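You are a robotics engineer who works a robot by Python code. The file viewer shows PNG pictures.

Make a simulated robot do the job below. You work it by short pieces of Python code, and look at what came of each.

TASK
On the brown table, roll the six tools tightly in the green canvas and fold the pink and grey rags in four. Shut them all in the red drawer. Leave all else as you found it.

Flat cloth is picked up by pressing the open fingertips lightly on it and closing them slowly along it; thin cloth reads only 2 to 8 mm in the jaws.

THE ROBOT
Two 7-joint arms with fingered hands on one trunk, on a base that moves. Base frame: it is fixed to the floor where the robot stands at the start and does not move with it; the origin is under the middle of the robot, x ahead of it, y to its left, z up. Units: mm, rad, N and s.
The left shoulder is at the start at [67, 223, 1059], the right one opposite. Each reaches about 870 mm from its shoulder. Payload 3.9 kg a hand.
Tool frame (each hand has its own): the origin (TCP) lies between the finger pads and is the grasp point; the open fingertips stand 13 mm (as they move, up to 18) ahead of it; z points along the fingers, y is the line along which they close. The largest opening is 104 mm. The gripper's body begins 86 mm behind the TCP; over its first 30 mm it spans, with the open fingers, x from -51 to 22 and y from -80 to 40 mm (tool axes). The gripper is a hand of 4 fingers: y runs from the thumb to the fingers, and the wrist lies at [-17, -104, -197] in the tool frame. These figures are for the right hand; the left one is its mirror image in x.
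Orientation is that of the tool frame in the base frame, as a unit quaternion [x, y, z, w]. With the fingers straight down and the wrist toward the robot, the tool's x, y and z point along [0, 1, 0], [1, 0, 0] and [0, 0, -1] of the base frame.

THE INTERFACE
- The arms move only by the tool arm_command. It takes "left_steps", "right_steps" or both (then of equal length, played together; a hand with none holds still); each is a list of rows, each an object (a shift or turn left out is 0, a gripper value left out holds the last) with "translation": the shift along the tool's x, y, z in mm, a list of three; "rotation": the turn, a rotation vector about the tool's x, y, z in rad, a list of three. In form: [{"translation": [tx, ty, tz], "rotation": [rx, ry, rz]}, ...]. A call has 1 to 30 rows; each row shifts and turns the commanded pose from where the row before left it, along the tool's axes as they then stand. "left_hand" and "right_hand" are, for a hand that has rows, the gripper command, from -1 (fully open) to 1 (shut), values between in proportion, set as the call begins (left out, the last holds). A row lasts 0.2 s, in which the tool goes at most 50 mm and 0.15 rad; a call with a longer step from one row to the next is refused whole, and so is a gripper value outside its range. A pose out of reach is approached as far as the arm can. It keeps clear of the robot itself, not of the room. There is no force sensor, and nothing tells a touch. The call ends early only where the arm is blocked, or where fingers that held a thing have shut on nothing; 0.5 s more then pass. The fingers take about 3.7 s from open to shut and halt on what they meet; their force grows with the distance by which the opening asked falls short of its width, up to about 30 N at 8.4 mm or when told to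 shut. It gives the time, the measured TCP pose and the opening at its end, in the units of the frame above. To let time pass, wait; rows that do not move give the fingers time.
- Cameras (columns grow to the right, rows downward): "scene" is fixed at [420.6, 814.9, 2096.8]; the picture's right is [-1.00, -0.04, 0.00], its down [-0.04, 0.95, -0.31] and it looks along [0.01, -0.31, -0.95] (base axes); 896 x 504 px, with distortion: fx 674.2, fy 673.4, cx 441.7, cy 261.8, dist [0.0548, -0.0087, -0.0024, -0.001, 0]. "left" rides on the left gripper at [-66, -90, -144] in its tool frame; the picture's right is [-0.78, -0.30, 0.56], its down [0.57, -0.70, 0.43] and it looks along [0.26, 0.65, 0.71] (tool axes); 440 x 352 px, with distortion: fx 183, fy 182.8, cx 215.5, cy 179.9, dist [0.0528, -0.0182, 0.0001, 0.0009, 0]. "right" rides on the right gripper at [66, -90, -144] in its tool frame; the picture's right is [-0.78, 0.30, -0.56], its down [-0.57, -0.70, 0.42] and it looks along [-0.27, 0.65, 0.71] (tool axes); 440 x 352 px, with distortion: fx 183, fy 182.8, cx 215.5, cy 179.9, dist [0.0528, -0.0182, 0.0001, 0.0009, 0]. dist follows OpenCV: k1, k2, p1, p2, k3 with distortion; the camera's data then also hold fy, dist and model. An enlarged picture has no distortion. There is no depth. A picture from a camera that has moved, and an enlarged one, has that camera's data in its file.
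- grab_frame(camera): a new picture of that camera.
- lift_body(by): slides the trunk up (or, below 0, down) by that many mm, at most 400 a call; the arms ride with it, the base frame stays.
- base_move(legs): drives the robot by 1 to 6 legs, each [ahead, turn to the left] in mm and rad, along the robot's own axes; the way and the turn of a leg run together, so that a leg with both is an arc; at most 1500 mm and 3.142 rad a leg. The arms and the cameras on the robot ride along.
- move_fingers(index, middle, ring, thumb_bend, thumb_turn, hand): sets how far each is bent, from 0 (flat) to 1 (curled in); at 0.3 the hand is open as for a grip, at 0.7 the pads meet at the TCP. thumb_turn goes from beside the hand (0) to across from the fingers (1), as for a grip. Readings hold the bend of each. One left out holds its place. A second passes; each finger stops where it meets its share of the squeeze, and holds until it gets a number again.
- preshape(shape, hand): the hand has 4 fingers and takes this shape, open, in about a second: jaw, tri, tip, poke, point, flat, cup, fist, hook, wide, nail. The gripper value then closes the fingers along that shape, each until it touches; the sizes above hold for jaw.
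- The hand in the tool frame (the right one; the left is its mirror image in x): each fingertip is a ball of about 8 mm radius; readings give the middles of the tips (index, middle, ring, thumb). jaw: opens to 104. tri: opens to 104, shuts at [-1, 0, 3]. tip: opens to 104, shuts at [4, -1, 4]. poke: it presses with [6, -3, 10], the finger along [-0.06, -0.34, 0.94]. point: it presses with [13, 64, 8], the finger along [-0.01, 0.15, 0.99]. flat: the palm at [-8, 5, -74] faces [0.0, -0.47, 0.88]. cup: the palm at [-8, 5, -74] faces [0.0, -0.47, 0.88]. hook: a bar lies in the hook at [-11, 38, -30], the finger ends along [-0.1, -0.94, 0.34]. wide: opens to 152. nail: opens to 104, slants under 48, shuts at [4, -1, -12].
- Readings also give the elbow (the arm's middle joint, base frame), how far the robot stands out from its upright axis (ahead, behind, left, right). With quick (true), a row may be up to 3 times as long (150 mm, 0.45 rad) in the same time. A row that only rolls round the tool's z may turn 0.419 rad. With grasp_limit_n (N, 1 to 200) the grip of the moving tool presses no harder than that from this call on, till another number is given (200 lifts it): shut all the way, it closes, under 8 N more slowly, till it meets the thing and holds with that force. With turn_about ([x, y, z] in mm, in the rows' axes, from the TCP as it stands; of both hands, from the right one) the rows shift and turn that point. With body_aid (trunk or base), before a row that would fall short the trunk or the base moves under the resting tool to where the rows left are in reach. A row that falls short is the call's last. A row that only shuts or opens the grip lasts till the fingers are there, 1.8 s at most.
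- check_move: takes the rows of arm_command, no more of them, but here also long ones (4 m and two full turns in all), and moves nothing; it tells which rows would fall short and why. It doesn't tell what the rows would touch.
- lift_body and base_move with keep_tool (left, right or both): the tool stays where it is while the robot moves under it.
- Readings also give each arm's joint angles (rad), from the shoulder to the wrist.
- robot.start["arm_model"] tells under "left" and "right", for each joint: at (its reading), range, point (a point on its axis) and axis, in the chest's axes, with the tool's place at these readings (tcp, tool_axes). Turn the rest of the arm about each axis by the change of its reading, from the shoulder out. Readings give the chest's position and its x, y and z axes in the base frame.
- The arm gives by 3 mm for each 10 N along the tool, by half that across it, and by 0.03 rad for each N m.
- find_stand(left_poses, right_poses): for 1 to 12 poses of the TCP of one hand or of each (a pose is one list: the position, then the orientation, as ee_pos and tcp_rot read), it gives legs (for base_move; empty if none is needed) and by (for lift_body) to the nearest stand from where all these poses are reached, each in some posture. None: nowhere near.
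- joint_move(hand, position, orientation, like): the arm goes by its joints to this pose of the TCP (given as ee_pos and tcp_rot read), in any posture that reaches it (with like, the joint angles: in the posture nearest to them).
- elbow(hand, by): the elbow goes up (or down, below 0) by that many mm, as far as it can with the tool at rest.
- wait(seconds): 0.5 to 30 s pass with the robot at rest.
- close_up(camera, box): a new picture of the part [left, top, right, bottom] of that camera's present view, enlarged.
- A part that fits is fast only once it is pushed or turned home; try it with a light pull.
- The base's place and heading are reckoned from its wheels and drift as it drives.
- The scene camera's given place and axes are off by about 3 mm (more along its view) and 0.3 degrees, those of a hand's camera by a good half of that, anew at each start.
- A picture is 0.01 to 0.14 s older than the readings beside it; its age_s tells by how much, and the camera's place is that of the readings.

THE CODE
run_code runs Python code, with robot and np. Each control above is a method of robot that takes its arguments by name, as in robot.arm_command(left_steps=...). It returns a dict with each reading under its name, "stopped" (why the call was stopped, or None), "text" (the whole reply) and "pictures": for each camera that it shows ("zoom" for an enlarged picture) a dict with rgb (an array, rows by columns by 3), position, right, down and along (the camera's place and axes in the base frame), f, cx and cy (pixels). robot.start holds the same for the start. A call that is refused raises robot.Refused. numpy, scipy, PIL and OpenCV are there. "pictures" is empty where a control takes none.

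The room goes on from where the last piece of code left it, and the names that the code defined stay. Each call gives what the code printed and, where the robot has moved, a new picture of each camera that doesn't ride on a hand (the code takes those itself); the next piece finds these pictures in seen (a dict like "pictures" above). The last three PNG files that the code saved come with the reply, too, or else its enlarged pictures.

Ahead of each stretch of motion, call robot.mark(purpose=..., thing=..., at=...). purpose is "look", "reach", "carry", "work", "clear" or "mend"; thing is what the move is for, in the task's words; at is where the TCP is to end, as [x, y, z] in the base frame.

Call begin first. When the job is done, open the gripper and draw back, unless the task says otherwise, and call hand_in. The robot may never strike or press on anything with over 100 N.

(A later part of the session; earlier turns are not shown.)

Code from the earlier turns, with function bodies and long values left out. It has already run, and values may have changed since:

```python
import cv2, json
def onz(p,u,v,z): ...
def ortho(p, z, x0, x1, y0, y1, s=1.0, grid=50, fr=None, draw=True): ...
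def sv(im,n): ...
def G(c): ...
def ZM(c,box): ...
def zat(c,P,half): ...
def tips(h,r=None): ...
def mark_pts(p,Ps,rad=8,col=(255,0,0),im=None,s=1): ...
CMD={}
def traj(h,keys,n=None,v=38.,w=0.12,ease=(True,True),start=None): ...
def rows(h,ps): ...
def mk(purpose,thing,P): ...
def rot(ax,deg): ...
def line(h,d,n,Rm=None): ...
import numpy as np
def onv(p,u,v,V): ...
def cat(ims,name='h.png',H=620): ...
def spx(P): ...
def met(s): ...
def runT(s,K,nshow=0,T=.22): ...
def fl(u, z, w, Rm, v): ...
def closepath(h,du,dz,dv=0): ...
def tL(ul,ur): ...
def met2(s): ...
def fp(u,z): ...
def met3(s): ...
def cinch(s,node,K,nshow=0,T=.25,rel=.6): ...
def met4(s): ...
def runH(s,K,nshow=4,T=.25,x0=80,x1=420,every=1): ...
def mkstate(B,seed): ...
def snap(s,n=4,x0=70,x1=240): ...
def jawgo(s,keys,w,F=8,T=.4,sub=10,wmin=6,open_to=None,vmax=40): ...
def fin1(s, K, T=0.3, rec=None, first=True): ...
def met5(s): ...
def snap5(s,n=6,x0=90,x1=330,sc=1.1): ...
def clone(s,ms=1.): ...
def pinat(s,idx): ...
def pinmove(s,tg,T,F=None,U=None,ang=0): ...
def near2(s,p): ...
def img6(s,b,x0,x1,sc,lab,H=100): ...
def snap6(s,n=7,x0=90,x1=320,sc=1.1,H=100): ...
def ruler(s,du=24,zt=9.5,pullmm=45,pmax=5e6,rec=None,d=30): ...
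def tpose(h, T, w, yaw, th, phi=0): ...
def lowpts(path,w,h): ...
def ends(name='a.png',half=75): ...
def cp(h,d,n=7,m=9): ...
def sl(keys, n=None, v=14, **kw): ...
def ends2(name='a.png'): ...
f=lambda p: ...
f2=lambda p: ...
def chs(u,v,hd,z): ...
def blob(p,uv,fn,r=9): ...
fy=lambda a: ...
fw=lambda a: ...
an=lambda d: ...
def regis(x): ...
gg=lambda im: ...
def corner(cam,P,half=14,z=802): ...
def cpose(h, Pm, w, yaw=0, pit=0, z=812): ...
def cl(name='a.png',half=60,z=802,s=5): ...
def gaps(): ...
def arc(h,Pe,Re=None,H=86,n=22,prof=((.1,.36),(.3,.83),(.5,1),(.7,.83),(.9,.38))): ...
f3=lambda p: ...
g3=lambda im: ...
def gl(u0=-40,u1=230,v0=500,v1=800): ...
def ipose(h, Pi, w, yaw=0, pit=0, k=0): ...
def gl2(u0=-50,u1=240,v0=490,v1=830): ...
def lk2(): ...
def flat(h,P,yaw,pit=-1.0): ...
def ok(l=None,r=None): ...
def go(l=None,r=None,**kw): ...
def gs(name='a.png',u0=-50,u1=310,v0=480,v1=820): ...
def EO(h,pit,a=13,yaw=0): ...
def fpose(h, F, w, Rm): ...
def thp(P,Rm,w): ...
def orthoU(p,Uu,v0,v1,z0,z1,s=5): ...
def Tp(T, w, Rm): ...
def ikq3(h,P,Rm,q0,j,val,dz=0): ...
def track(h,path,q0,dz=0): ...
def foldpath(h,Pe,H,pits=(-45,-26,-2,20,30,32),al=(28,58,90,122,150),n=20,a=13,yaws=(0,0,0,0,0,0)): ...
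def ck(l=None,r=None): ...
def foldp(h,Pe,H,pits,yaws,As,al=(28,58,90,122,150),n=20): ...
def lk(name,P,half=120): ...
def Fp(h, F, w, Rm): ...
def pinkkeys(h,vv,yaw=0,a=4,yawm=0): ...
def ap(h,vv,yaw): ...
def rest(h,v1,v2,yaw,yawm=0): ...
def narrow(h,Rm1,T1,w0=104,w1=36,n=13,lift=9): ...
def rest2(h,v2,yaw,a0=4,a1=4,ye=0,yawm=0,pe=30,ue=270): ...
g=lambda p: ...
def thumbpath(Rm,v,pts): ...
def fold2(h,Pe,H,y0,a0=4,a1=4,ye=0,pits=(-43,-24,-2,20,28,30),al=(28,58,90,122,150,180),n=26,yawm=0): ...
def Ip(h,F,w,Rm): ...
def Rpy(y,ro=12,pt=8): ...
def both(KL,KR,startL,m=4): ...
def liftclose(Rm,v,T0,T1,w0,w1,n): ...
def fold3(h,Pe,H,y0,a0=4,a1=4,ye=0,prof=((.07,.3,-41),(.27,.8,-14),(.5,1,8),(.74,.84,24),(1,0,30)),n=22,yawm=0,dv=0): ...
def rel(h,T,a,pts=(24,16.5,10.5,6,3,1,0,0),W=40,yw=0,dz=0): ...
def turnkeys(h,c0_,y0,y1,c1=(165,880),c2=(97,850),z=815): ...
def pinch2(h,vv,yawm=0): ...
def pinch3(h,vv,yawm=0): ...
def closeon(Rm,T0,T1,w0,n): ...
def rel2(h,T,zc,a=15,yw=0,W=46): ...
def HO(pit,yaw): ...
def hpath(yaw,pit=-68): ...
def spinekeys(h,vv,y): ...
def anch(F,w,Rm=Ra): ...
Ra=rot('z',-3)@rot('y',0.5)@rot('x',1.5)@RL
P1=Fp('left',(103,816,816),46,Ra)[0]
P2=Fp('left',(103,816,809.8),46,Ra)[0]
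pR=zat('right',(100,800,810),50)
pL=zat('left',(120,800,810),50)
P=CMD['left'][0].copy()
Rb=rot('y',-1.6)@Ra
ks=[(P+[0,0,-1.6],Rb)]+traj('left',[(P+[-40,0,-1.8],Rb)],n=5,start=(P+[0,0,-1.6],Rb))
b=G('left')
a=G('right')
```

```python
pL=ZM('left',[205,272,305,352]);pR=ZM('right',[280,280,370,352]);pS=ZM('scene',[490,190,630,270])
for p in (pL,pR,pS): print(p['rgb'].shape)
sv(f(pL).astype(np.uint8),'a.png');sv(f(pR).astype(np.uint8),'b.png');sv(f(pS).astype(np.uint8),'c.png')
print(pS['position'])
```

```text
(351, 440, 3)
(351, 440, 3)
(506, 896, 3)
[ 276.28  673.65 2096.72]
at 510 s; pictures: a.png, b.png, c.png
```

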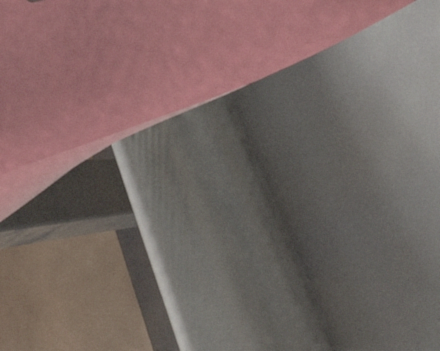

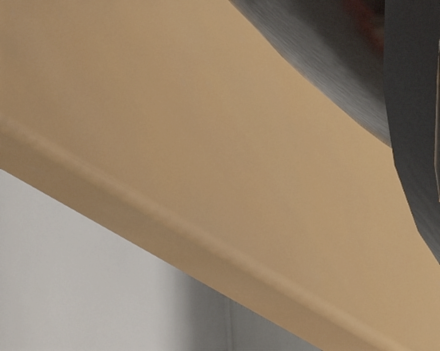

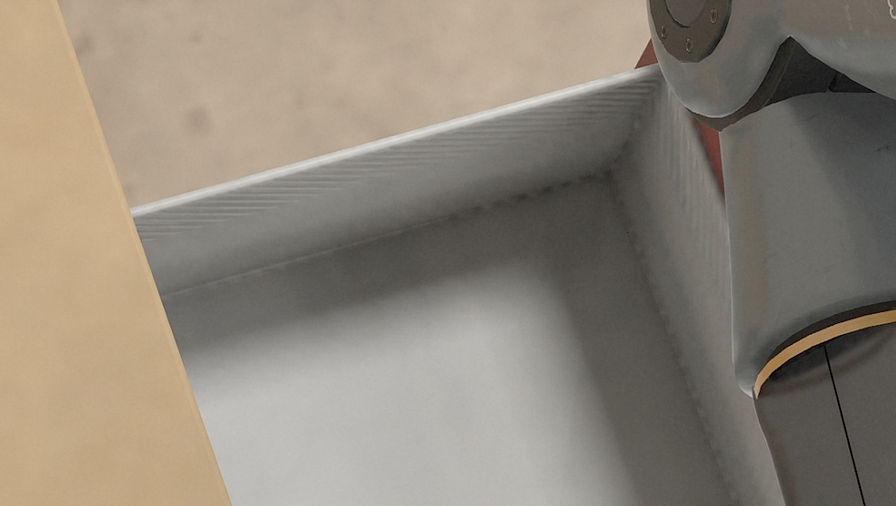

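```python
for z in (600,610,620,630,640):
    print(z,'S',onz(pS,165,298,z).round(1),onz(pS,400,232,z).round(1),onz(pS,612,175,z).round(1),onz(pS,720,460,z).round(1),'R',onz(pR,228,305,z).round(1),onz(pR,232,345,z).round(1),'L',onz(pL,228,100,z).round(1),onz(pL,330,345,z).round(1))
for z in (700,710,720,730,740):
    print(z,'S',onz(pS,135,218,z).round(1),onz(pS,655,71,z).round(1),'L',onz(pL,120,147,z).round(1),onz(pL,187,348,z).round(1))
```

```text
600 S [-45.4 204.9 600. ] [-138.4  204.6  600. ] [-222.8  205.3  600. ] [-222.3  322.8  600. ] R [ 47.5 181.9 600. ] [ 33.  181.1 600. ] L [ 10.5 877.6 600. ] [-64.  879.6 600. ]
610 S [-43.3 208.  610. ] [-135.6  207.8  610. ] [-219.5  208.5  610. ] [-219.   325.1  610. ] R [ 44.5 195.7 610. ] [ 30.4 194.9 610. ] L [  8.8 874.  610. ] [-63.6 876.  610. ]
620 S [-41.1 211.2 620. ] [-132.9  210.9  620. ] [-216.1  211.6  620. ] [-215.6  327.4  620. ] R [ 41.6 209.5 620. ] [ 27.9 208.8 620. ] L [  7.1 870.5 620. ] [-63.3 872.4 620. ]
630 S [-39.  214.3 630. ] [-130.1  214.   630. ] [-212.8  214.7  630. ] [-212.3  329.8  630. ] R [ 38.6 223.3 630. ] [ 25.3 222.6 630. ] L [  5.3 867.  630. ] [-62.9 868.9 630. ]
640 S [-36.8 217.4 640. ] [-127.3  217.2  640. ] [-209.5  217.8  640. ] [-209.   332.1  640. ] R [ 35.6 237.1 640. ] [ 22.7 236.4 640. ] L [  3.6 863.4 640. ] [-62.6 865.3 640. ]
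700 S [-23.1 204.9 700. ] [-217.7  203.6  700. ] L [ -3.8 878.8 700. ] [-49.7 879.6 700. ]
710 S [-21.  208.3 710. ] [-214.2  207.   710. ] L [ -5.7 873.8 710. ] [-49.8 874.6 710. ]
720 S [-18.8 211.7 720. ] [-210.6  210.4  720. ] L [ -7.5 868.9 720. ] [-49.8 869.6 720. ]
730 S [-16.7 215.  730. ] [-207.1  213.7  730. ] L [ -9.4 863.9 730. ] [-49.9 864.6 730. ]
740 S [-14.6 218.4 740. ] [-203.6  217.1  740. ] L [-11.3 859.  740. ] [-50.  859.6 740. ]
at 510 s; pictures: none, as the robot has not moved
```

```python
def chainR(a,yaw,yaw2,a2,v=630,vd=305):
    E=lambda p,aa=a,y=yaw:EO('right',p,aa,y)
    return [(CMD['right'][0]+[0,0,12],CMD['right'][1]),Tp((-35,v,840),46,E(-24)),Tp((-56,v,808),46,E(-42)),Tp((-50,v,778),46,E(-50)),Tp((-12,v,780),46,E(-50)),Tp((-12,v,797),0,E(-50)),
      (np.array([-55,v-40,845.]),E(-45)),(np.array([-60,450,835.]),E(-42,(a+a2)/2,(yaw+yaw2)/2)),(np.array([-60,vd,790.]),E(-38,a2,yaw2)),(np.array([-62,vd,735.]),E(-30,a2,yaw2)),(np.array([-80,vd,680.]),E(-16,a2,yaw2)),(np.array([-110,vd,648.]),E(0,a2,yaw2)),(np.array([-125,vd,655.]),E(0,a2,yaw2)),(np.array([-125,vd,780.]),E(0,a2,yaw2))]
def chainL(a,yaw,yaw2,a2,v=853,vd=775):
    E=lambda p,aa=a,y=yaw:EO('left',p,aa,y)
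    return [(CMD['left'][0]+[0,0,12],CMD['left'][1]),Tp((-35,v,840),46,E(-24)),Tp((-56,v,808),46,E(-42)),Tp((-50,v,772),46,E(-50)),Tp((-8,v,776),46,E(-50)),Tp((-8,v,793),0,E(-50)),
      (np.array([-55,v-30,845.]),E(-45)),(np.array([-60,vd,835.]),E(-42,(a+a2)/2,(yaw+yaw2)/2)),(np.array([-60,vd,790.]),E(-38,a2,yaw2)),(np.array([-62,vd,735.]),E(-30,a2,yaw2)),(np.array([-80,vd,680.]),E(-16,a2,yaw2)),(np.array([-110,vd,648.]),E(0,a2,yaw2)),(np.array([-125,vd,655.]),E(0,a2,yaw2)),(np.array([-125,vd,780.]),E(0,a2,yaw2))]
for a,yaw in ((4,0),(4,8),(4,15),(13,0),(13,8),(0,15),(0,22)):
    print('R',a,yaw,ck(r=chainR(a,yaw,0,4)))
for a,yaw in ((4,0),(4,-8),(0,-8),(0,0),(13,0)):
    print('L',a,yaw,ck(l=chainL(a,yaw,0,4)))
```

```text
R 4 0 OK
R 4 8 OK
R 4 15 OK
R 13 0 OK
R 13 8 OK
R 0 15 OK
R 0 22 OK
L 4 0 OK
L 4 -8 OK
L 0 -8 OK
L 0 0 OK
L 13 0 OK
at 510 s; pictures: scene
```

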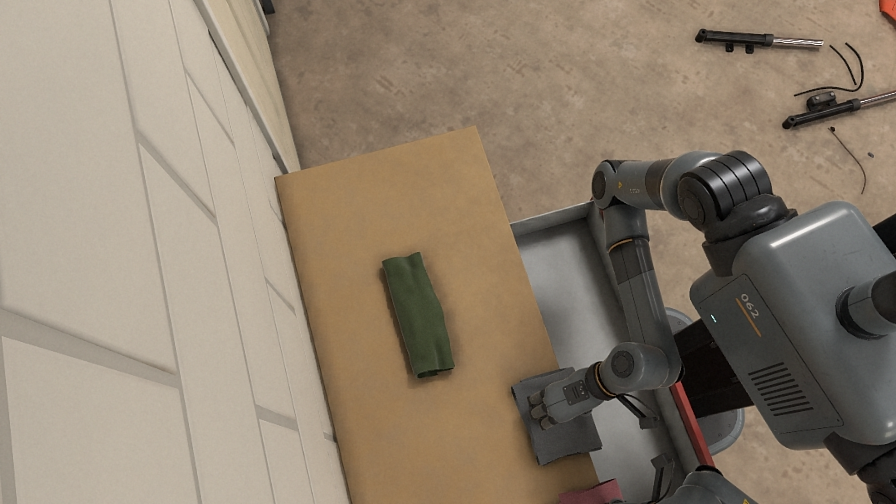

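```python
def pre(aR,yR,aL,yL,vR=630,vL=853,n=12):
    sR=(CMD['right'][0]+[-3,0,11],CMD['right'][1]);sL=(CMD['left'][0]+[-3,2,13],CMD['left'][1])
    r=traj('right',[Tp((-35,vR,838),46,EO('right',-24,aR,yR)),Tp((-58,vR,808),46,EO('right',-42,aR,yR)),Tp((-50,vR,778),46,EO('right',-50,aR,yR))],n=n,start=sR)
    l=traj('left',[Tp((-32,vL-20,836),46,EO('left',-24,aL,yL)),Tp((-54,vL-3,805),46,EO('left',-42,aL,yL)),Tp((-46,vL,773),46,EO('left',-50,aL,yL))],n=n,start=sL)
    return [sL]+l,[sR]+r
for aR,yR in ((4,0),(4,8),(4,15),(13,0),(13,8)):
    l,r=pre(aR,yR,4,0);print(aR,yR,ck(l,r),'|',ck(r=r),'|',ck(l=l))
print(robot.check_move(right_steps=rows('right',chainR(4,0,0,4)))['text'])
print(lowpts(r,46,'right')[-1].round(0))
```

```text
4 0 right hand(row 7: joint 6, 7 at its end (1 is at the shoulder); short by 5.0 mm and 0.052 rad; another po | right hand(row 7: joint 6, 7 at its end (1 is at the shoulder); short by 5.0 mm and 0.052 rad; another po | OK
4 8 OK | OK | OK
4 15 OK | OK | OK
13 0 OK | OK | OK
13 8 OK | OK | OK
every row is in reach
right fingertips at the last pose, as now bent (base frame): [[150.0, 358.0, 777.0], [157.0, 340.0, 776.0], [165.0, 320.0, 778.0], [104.0, 330.0, 777.0]]
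[[ -50.  630.  779.]
 [ -15.  655.  826.]
 [  -1.  610.  827.]
 [-213.  637.  829.]
 [-229.  541.  850.]]
at 510 s; pictures: scene
```

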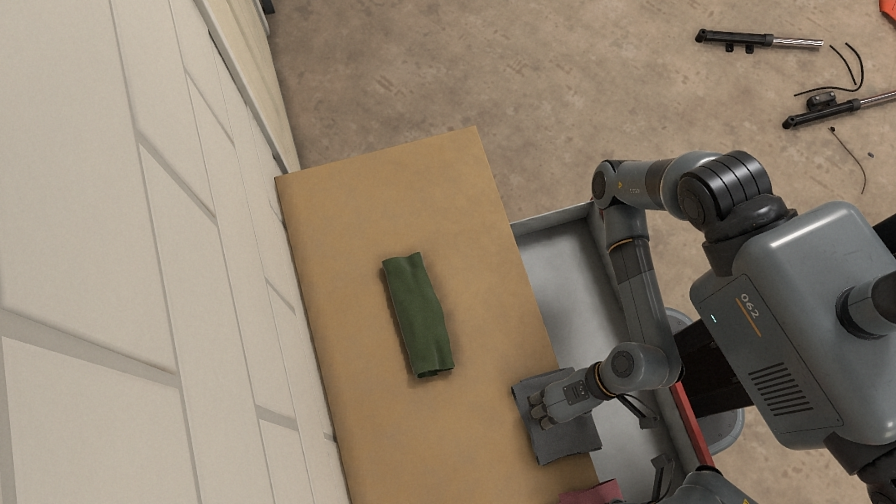

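```python
l,r=pre(13,0,4,0)
print(ck(l,r))
for k,h in ((l,'left'),(r,'right')):
    lp=lowpts(k,46,h);print(h,'thumb',lp[:,0,[0,2]].round(0).tolist(),'\n idx',lp[:,1,[0,2]].round(0).tolist(),'\n cam',lp[-1,3].round(0),'wrist',lp[-1,4].round(0))
```

```text
OK
left thumb [[10.0, 822.0], [5.0, 826.0], [-3.0, 832.0], [-12.0, 836.0], [-20.0, 838.0], [-27.0, 838.0], [-35.0, 835.0], [-43.0, 829.0], [-50.0, 821.0], [-54.0, 810.0], [-52.0, 796.0], [-48.0, 782.0], [-46.0, 774.0]] 
 idx [[71.0, 822.0], [67.0, 828.0], [58.0, 838.0], [49.0, 848.0], [39.0, 855.0], [30.0, 859.0], [21.0, 861.0], [10.0, 860.0], [0.0, 855.0], [-6.0, 849.0], [-7.0, 839.0], [-6.0, 827.0], [-5.0, 820.0]] 
 cam [-200.  798.  823.] wrist [-243.  884.  846.]
right thumb [[1.0, 824.0], [-2.0, 827.0], [-8.0, 833.0], [-15.0, 838.0], [-22.0, 840.0], [-29.0, 840.0], [-36.0, 838.0], [-45.0, 833.0], [-53.0, 824.0], [-58.0, 814.0], [-56.0, 801.0], [-52.0, 787.0], [-50.0, 779.0]] 
 idx [[63.0, 824.0], [59.0, 830.0], [53.0, 840.0], [45.0, 849.0], [36.0, 857.0], [27.0, 862.0], [18.0, 865.0], [7.0, 864.0], [-4.0, 860.0], [-12.0, 853.0], [-14.0, 844.0], [-13.0, 832.0], [-12.0, 826.0]] 
 cam [-210.  659.  829.] wrist [-240.  567.  850.]
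at 510 s; pictures: scene
```

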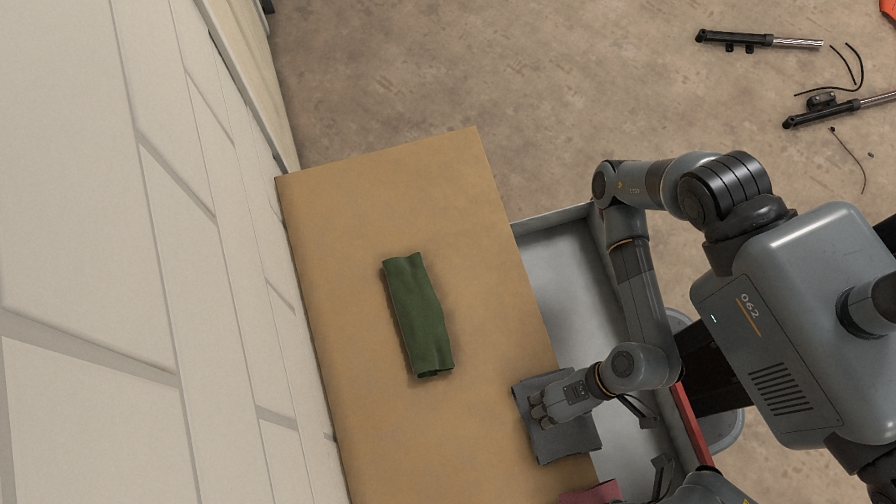

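```python
mk('reach','pink and grey rags',r[-1][0])
go(l[:1],r[:1],quiet=True)
go(l[1:],r[1:],lw=49,rw=49)
pL,pR=[zat(h,tips(h)[3]+[25,0,20],90) for h in ('left','right')]
cat([mark_pts(p,tips(h),0.5,s=2,col=(0,255,255),im=cv2.resize(f(p).astype(np.uint8),None,fx=2,fy=2)) for p,h in((pL,'left'),(pR,'right'))],'a.png')
cat([f(G('left')),f(G('right'))],'b.png')
```

```text
t 513.6 stopped None
  left [-27.  852.7 799.6] err [0.3 0.8 0.5] [ 0.1 -0.1  0.2] w 48.8 q [-0.65  0.95 -0.6   1.93 -2.15 -0.78  2.67] 
    tips [[-4.5, 841.5, 822.3], [-3.0, 862.4, 821.5], [-3.5, 883.6, 823.8], [-46.1, 853.1, 772.4]]
  right [-34.2 633.3 804.2] err [-2.5 -0.   0. ] [-0.1 -0.1 -0.1] w 47.5 q [-0.11  0.7  -1.47  1.82 -1.64 -1.4   2.06] 
    tips [[-13.9, 646.4, 826.7], [-8.6, 627.6, 825.4], [-6.6, 605.9, 828.1], [-51.9, 629.7, 777.0]]
at 514 s; pictures: scene, a.png, b.png
```

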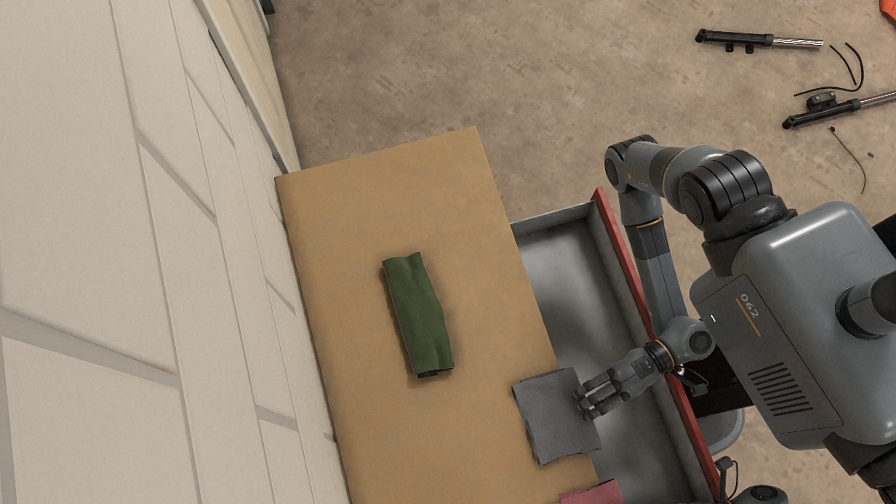

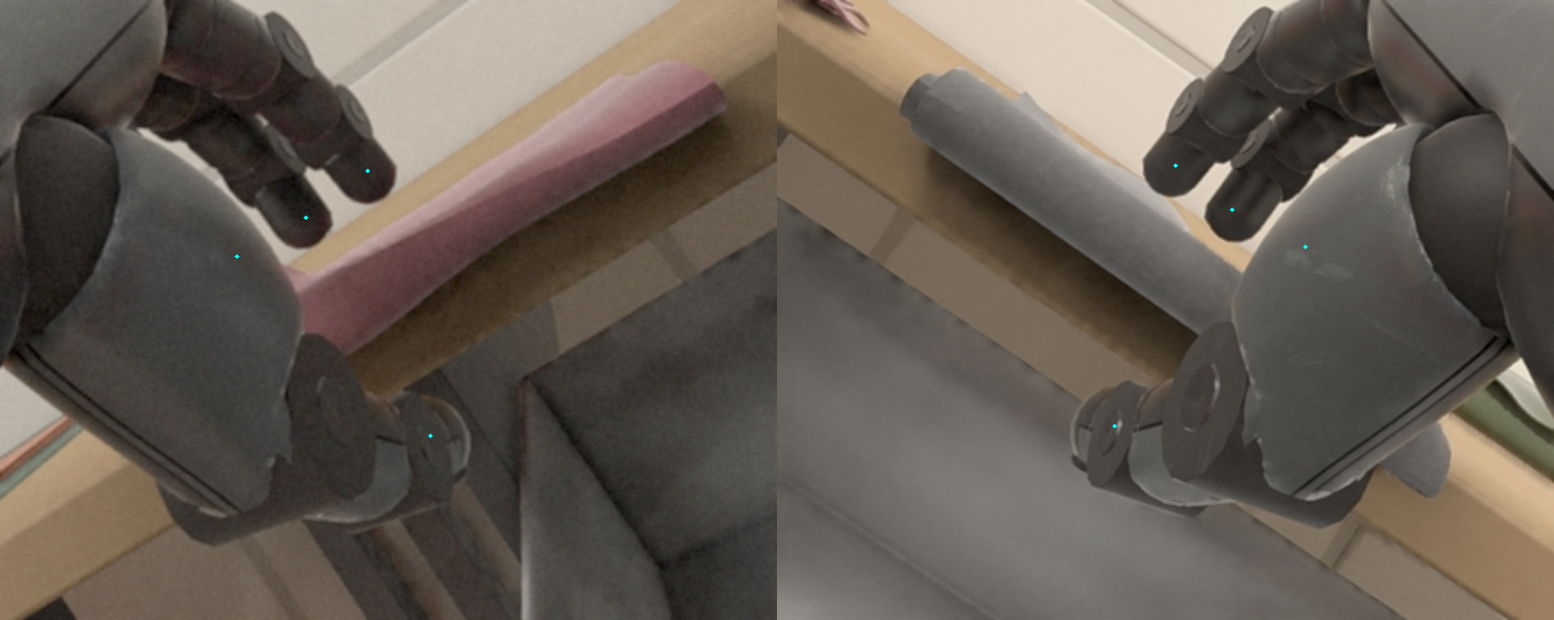

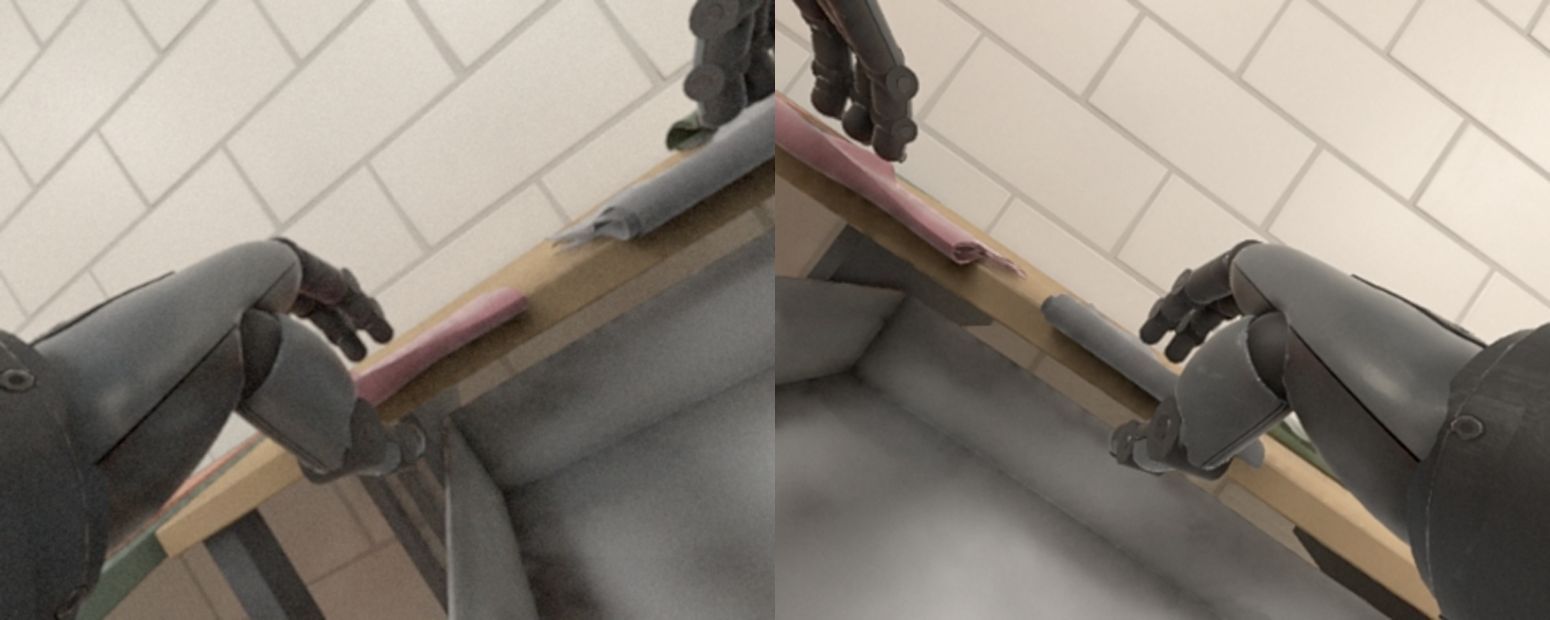

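```python
b=G('left');a=G('right')
print('back top',onv(b,448*352/620,412*352/620,870).round(0),'bottom',onz(b,507*352/620,490*352/620,621).round(0))
print('R view: back top',onv(a,(906-775)*352/620,292*352/620,870).round(0),'bottom',onz(a,(856-775)*352/620,370*352/620,621).round(0))
sv(np.vstack([g3(orthoU(pL,-18,760,900,760,835,6)),g3(orthoU(pR,-22,580,720,760,835,6))]),'a.png')
sv(np.vstack([g3(orthoU(pL,4,760,900,760,835,6)),g3(orthoU(pR,0,580,720,760,835,6))]),'b.png')
z3=ZM('scene',[480,350,660,504]);sv(g3(ortho(z3,803,-60,130,520,800,3,grid=20)),'c.png')
```

```text
back top [156. 870. 707.] bottom [131. 862. 621.]
R view: back top [141. 870. 718.] bottom [150. 869. 621.]
at 514 s; pictures: a.png, b.png, c.png
```

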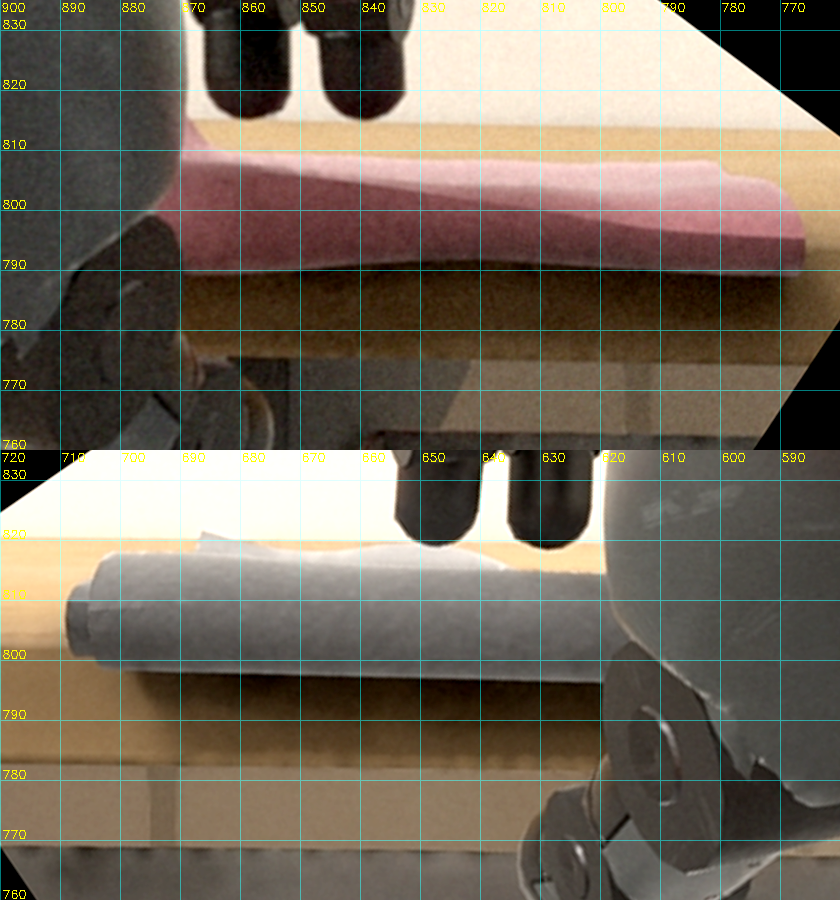

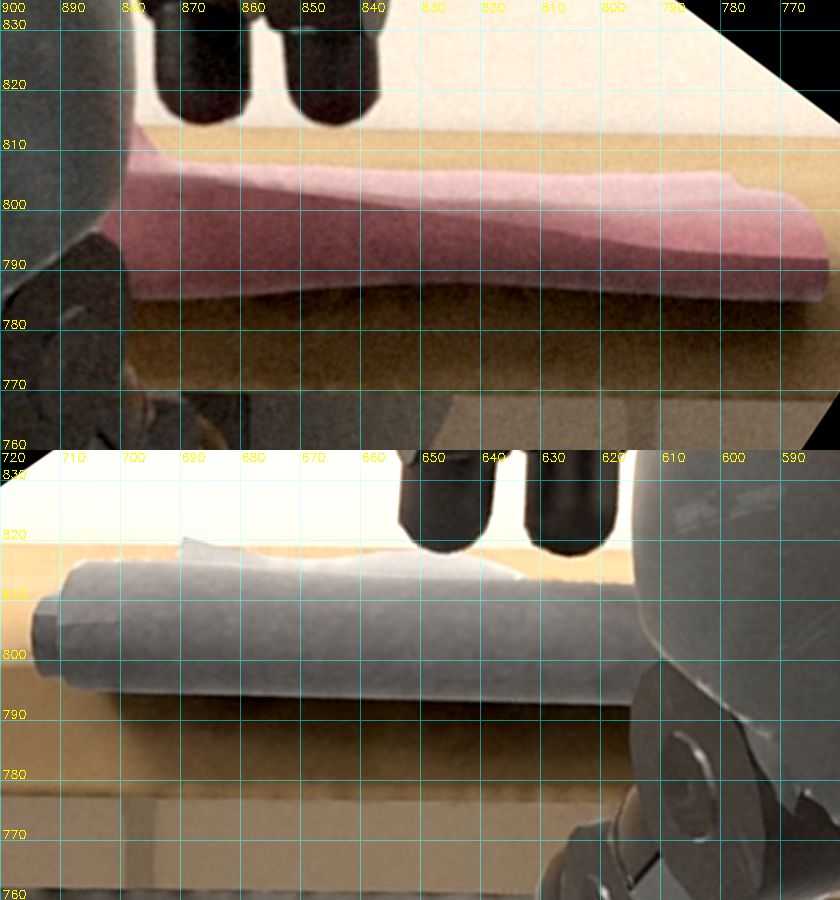

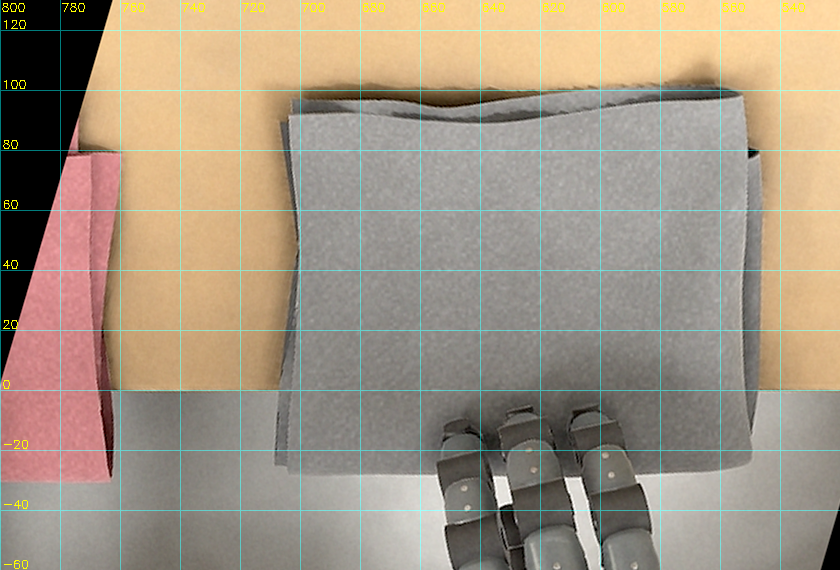

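```python
RLp=EO('left',-50,4,0);RRp=EO('right',-50,13,0)
l=traj('left',[Tp((-10,853,776),49,RLp)],n=4,ease=(True,False));r=traj('right',[Tp((-13,630,782),48,RRp)],n=4,ease=(True,False))
mk('reach','pink and grey rags',r[-1][0])
go(l,r)
l=closeon(RLp,(-10,853,776),(-8,853,798.5),49,10);r=closeon(RRp,(-13,630,782),(-11,630,805.5),48,10)
go(l,r,lw=0,rw=0,grasp_limit_n=12)
gaps()
pL,pR=[zat(h,tips(h)[3]+[10,0,10],70) for h in ('left','right')]
cat([mark_pts(p,tips(h),0.5,s=2,col=(0,255,255),im=cv2.resize(f(p).astype(np.uint8),None,fx=2,fy=2)) for p,h in((pL,'left'),(pR,'right'))],'a.png')
cat([f(G('left')),f(G('right'))],'b.png')
```

```text
t 514.8 stopped None
  left [ 10.5 852.5 803.3] err [0.9 0.6 0. ] [ 0.1 -0.1  0.2] w 48.8 q [-0.57  0.9  -0.59  1.92 -2.1  -0.7   2.63] 
    tips [[33.0, 841.3, 825.9], [34.6, 862.1, 825.2], [34.1, 883.3, 827.5], [-8.5, 852.9, 776.1]]
  right [  4.2 633.8 809. ] err [-1.8  0.4  0.1] [-0.   0.1  0. ] w 47.5 q [-0.06  0.72 -1.41  1.85 -1.58 -1.34  2.05] 
    tips [[24.6, 646.9, 831.4], [29.9, 628.2, 830.1], [31.9, 606.5, 832.7], [-13.7, 630.2, 781.8]]
t 517.3 stopped None
  left [ -3.4 853.3 808.2] err [0.7 0.5 1.2] [ 0.1 -0.1  0.2] w 0.0 q [-0.61  0.92 -0.58  1.95 -2.12 -0.71  2.64] 
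    tips [[3.3, 845.8, 808.3], [3.5, 863.8, 808.5], [-0.9, 881.6, 808.4], [-8.5, 853.8, 795.7]]
  right [-10.  631.2 815.1] err [-2.8  0.6  1.1] [-0.1 -0.1 -0.1] w 0.0 q [-0.07  0.74 -1.44  1.87 -1.59 -1.37  2.04] 
    tips [[-3.8, 639.2, 816.0], [0.4, 621.9, 814.9], [-3.4, 602.8, 815.0], [-14.3, 630.0, 803.2]]
left [19.  20.3 31.5]
right [18.9 20.4 31.6]
at 517 s; pictures: scene, a.png, b.png
```

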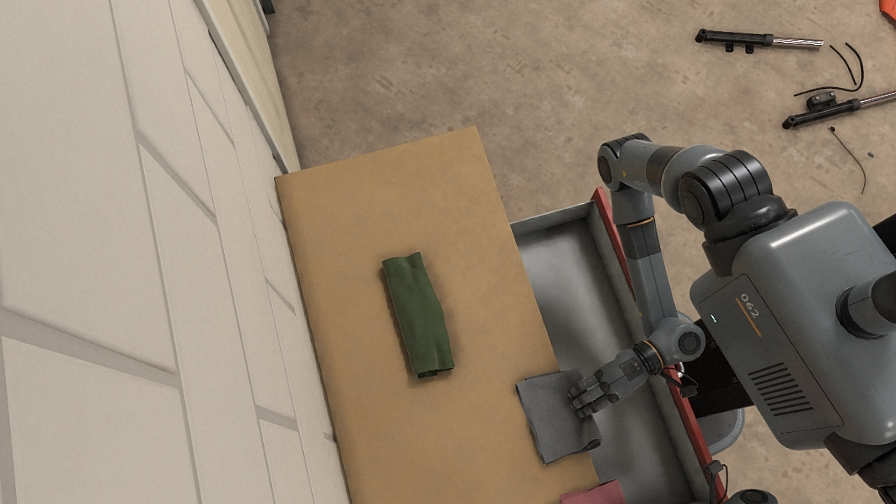

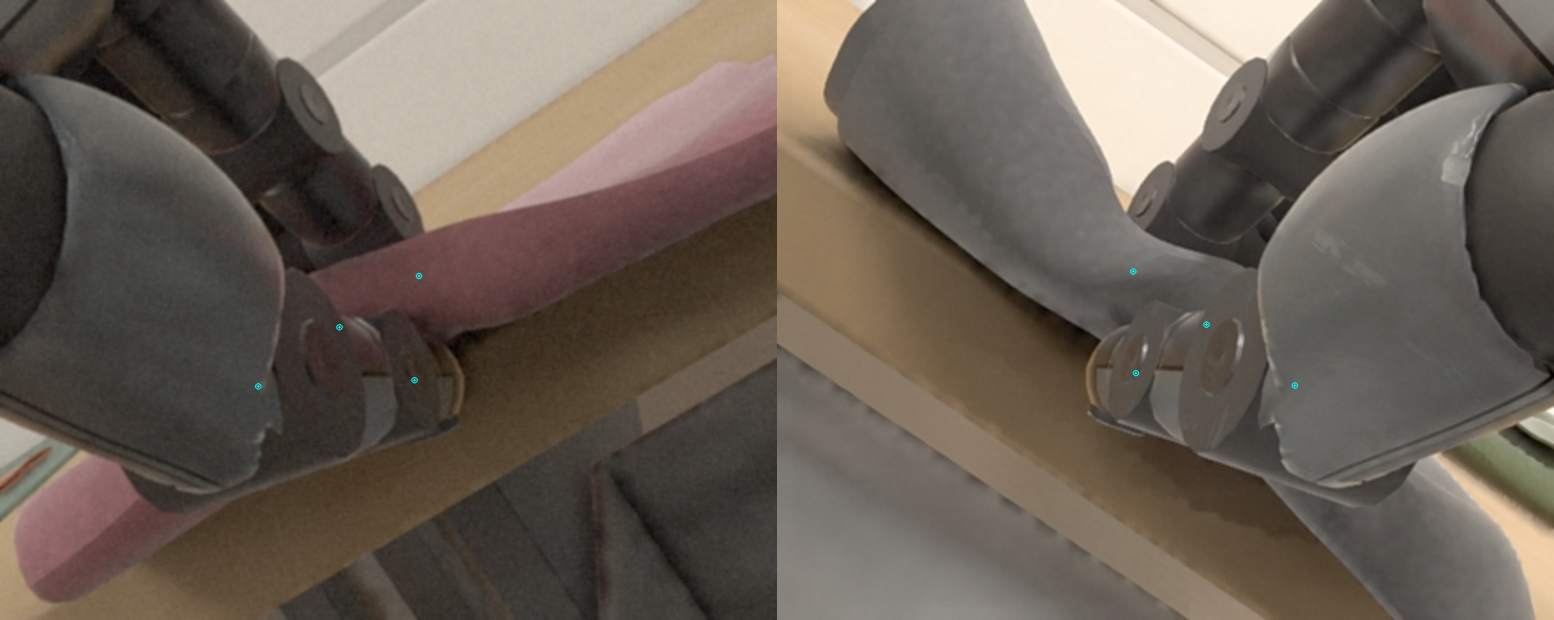

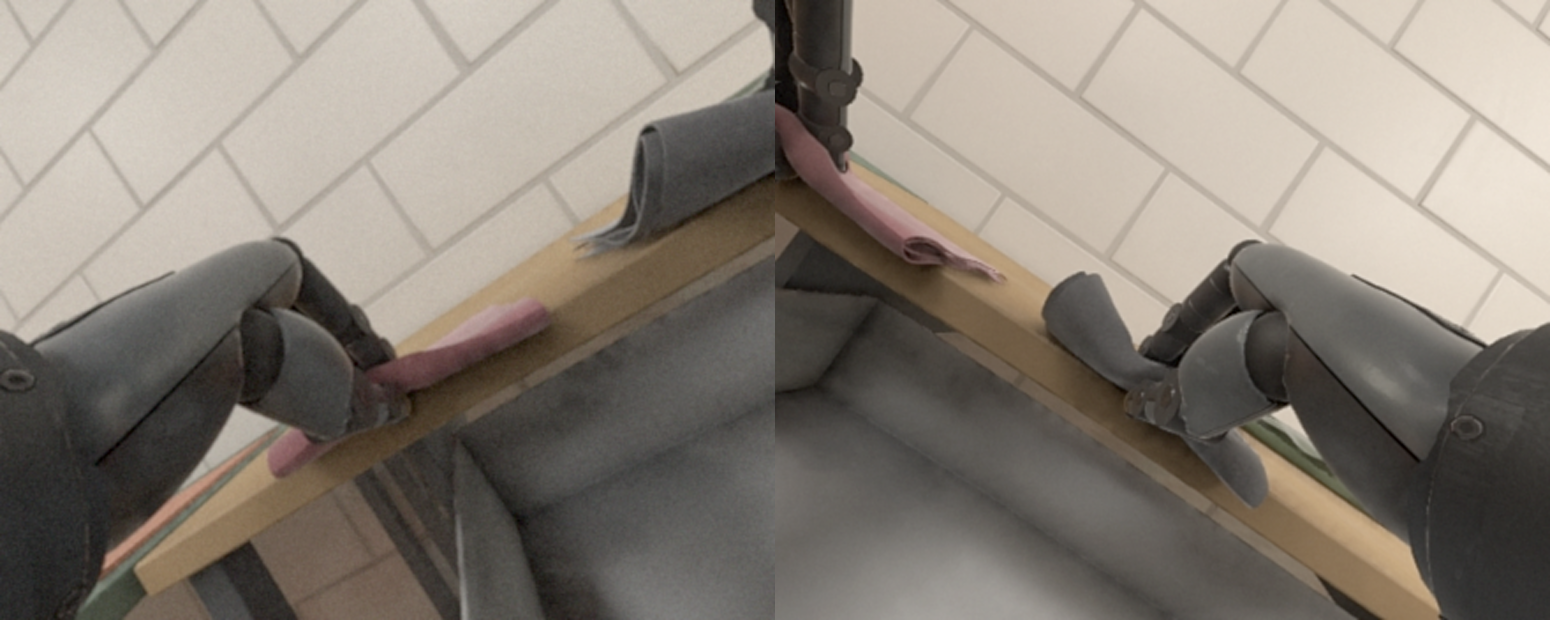

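```python
ER=lambda p,yaw=0:rot('z',yaw)@rot('y',p+50)@RRp
EL=lambda p,yaw=0:rot('z',yaw)@rot('y',p+50)@RLp
r=traj('right',[((-30,626,845),ER(-47)),((-52,600,880),ER(-41)),((-62,470,872),ER(-36)),((-64,312,830),ER(-32))],n=20)
l=traj('left',[((-24,850,838),EL(-47)),((-50,832,872),EL(-41)),((-60,790,866),EL(-36)),((-60,776,835),EL(-32))],n=20)
print(ck(l,r))
print(np.round([np.linalg.norm(b_2[0]-a_2[0]) for a_2,b_2 in zip(r[:-1],r[1:])],0))
print([k[0].round(0).tolist() for k in r[:8]])
```

```text
OK
[18. 21. 21. 20. 21. 21. 21. 21. 21. 21. 21. 21. 21. 21. 21. 21. 21. 15.
  7.]
[[-13.0, 630.0, 821.0], [-23.0, 628.0, 836.0], [-35.0, 623.0, 853.0], [-44.0, 615.0, 869.0], [-52.0, 600.0, 880.0], [-55.0, 579.0, 880.0], [-58.0, 558.0, 879.0], [-59.0, 537.0, 877.0]]
at 517 s; pictures: scene
```

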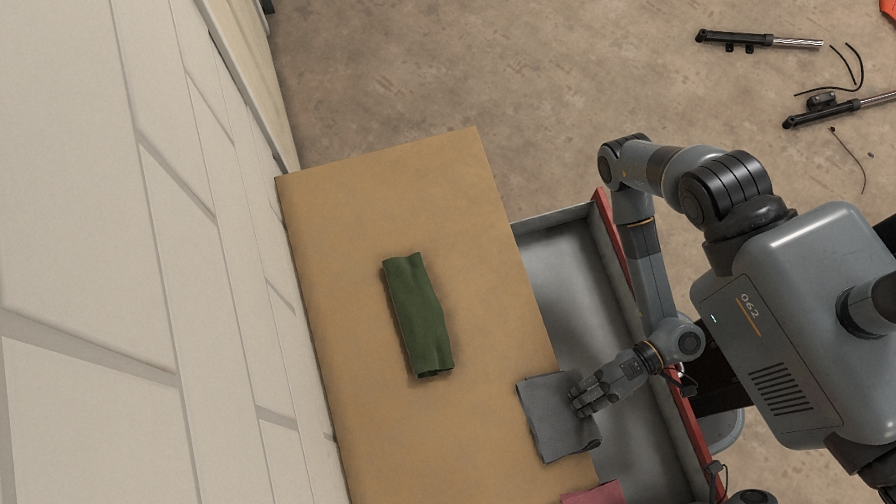

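```python
r=traj('right',[((-30,626,845),ER(-47)),((-56,604,882),ER(-39))],n=7)
l=traj('left',[((-24,850,838),EL(-47)),((-54,830,876),EL(-39))],n=7)
mk('carry','pink and grey rags',r[-1][0])
go(l,r)
gaps()
cat([f(G('left')),f(G('right'))],'b.png')
z3=ZM('scene',[480,350,720,504]);sv(f(z3).astype(np.uint8),'c.png')
```

```text
t 519.2 stopped None
  left [-53.3 830.7 876.7] err [0.7 0.7 0.7] [-0.1 -0.3  0.1] w 0.0 q [-0.96  1.   -0.42  2.33 -1.86 -0.53  2.32] 
    tips [[-49.0, 823.6, 875.8], [-46.4, 841.0, 874.5], [-51.4, 859.4, 876.3], [-61.1, 831.2, 865.9]]
  right [-58.5 604.5 881.7] err [-2.5  0.5 -0.3] [-0.  -0.4  0.3] w 0.0 q [-0.2   0.92 -1.49  2.26 -1.51 -1.37  1.85] 
    tips [[-53.4, 612.8, 881.7], [-48.4, 595.4, 879.5], [-51.9, 576.2, 880.4], [-64.4, 603.9, 870.7]]
left [17.4 19.7 31.6]
right [17.9 20.2 31.9]
at 520 s; pictures: scene, b.png, c.png
```

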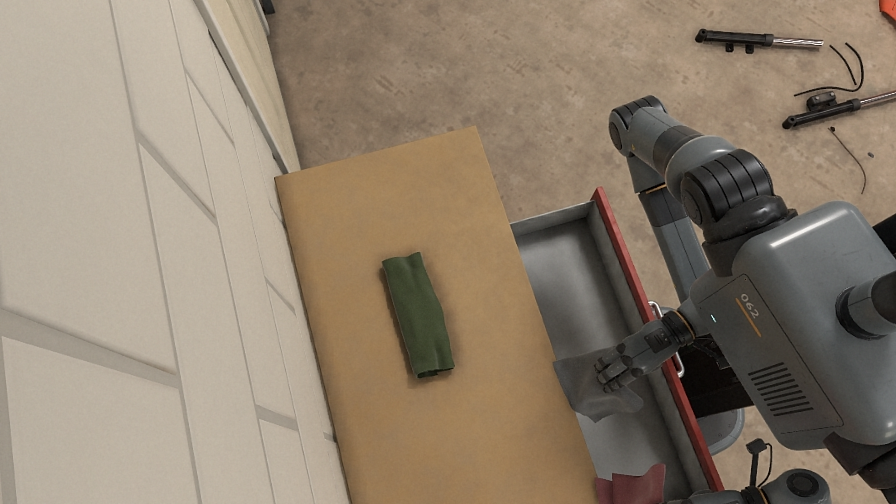

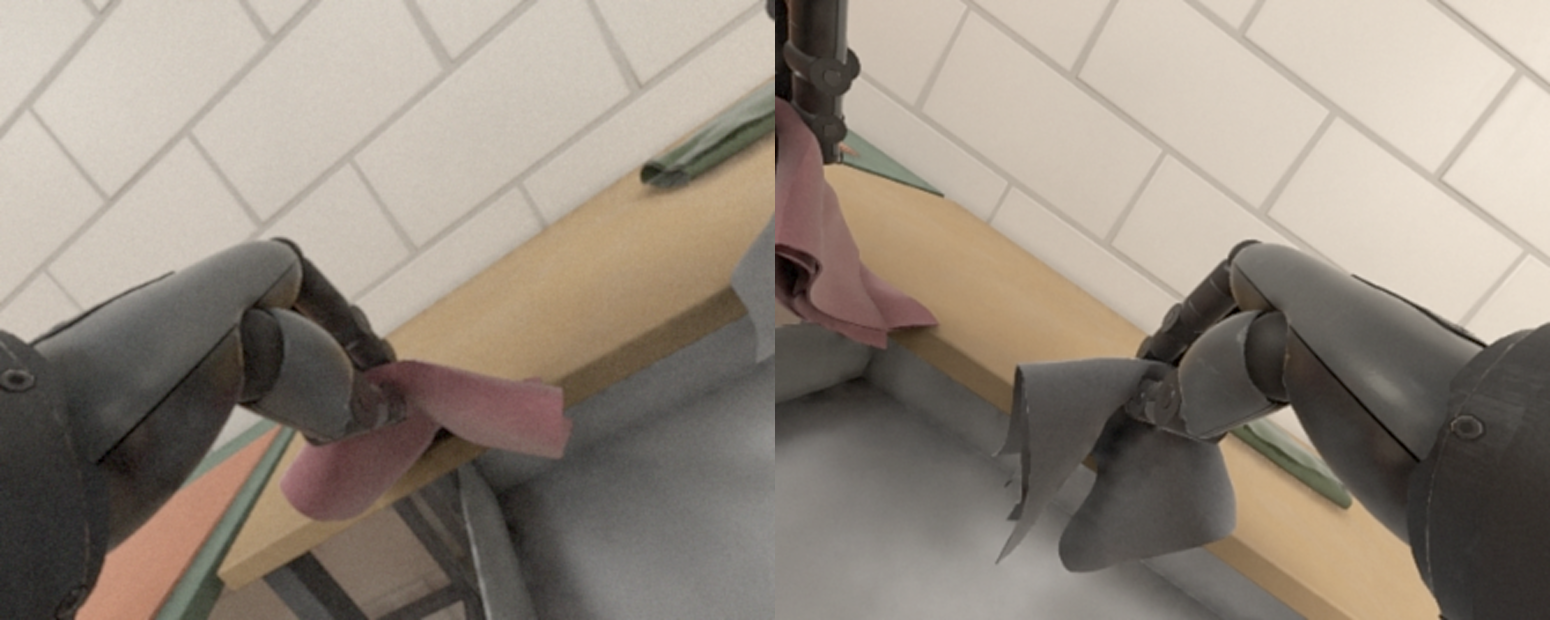

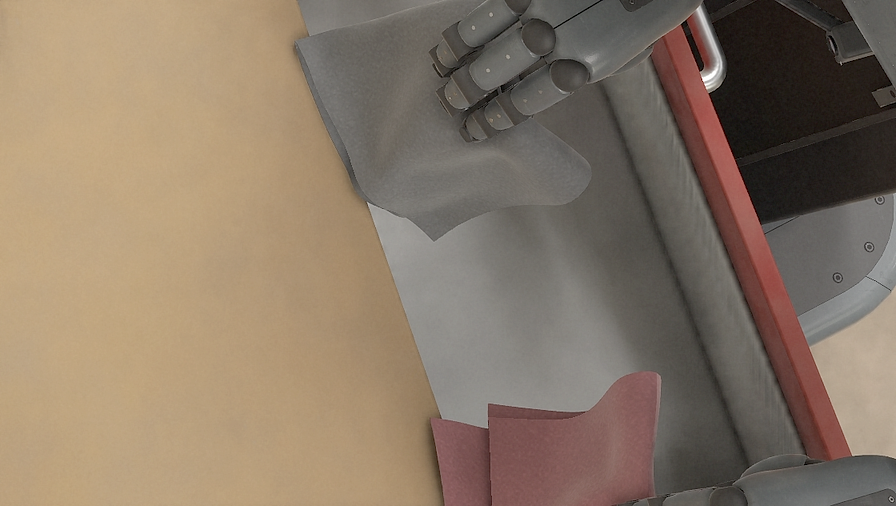

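```python
for pe in (-12,-18,-24):
    r=traj('right',[((-66,480,876),ER((-39+pe)/2-3)),((-66,340,835),ER(pe-3)),((-64,312,775),ER(pe))],n=17)
    l=traj('left',[((-64,800,868),EL((-39+pe)/2-5)),((-64,778,835),EL(pe-4)),((-60,775,778),EL(pe))],n=17)
    s=ck(l,r);print(pe,s)
    if s=='OK':break
```

```text
-12 OK
at 522 s; pictures: scene
```

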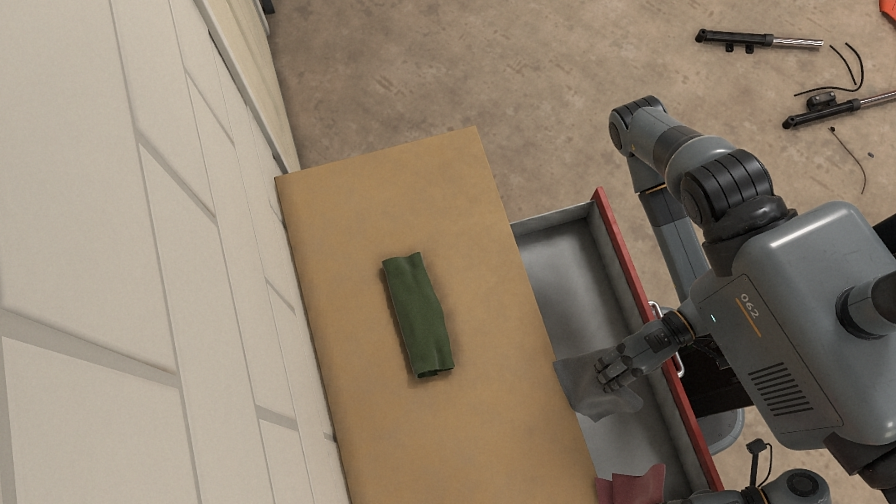

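```python
mk('carry','pink and grey rags',r[-1][0])
go(l,r)
gaps()
hb,ha=G('left'),G('right')
cat([f(hb),f(ha)],'b.png')
z3=ZM('scene',[440,180,760,504]);sv(f(z3).astype(np.uint8),'c.png')
```

```text
t 525.7 stopped None
  left [-59.5 775.3 779. ] err [0.5 0.3 1. ] [-0.2 -0.3  0.2] w 0.0 q [-0.69  0.75 -0.83  2.28 -0.84 -0.68  1.18] 
    tips [[-56.1, 768.2, 776.3], [-54.4, 785.6, 773.8], [-58.1, 804.0, 777.7], [-71.4, 775.8, 772.9]]
  right [-66.6 312.3 774.2] err [-2.6  0.3 -0.8] [-0.3  0.1  0.1] w 0.0 q [-0.78  1.81 -0.78  2.08 -1.52 -0.83  3.01] 
    tips [[-62.0, 320.5, 771.8], [-58.6, 303.0, 767.7], [-61.4, 283.9, 770.2], [-76.9, 311.7, 767.1]]
left [17.4 19.7 31.6]
right [17.9 20.2 31.9]
at 527 s; pictures: scene, b.png, c.png
```

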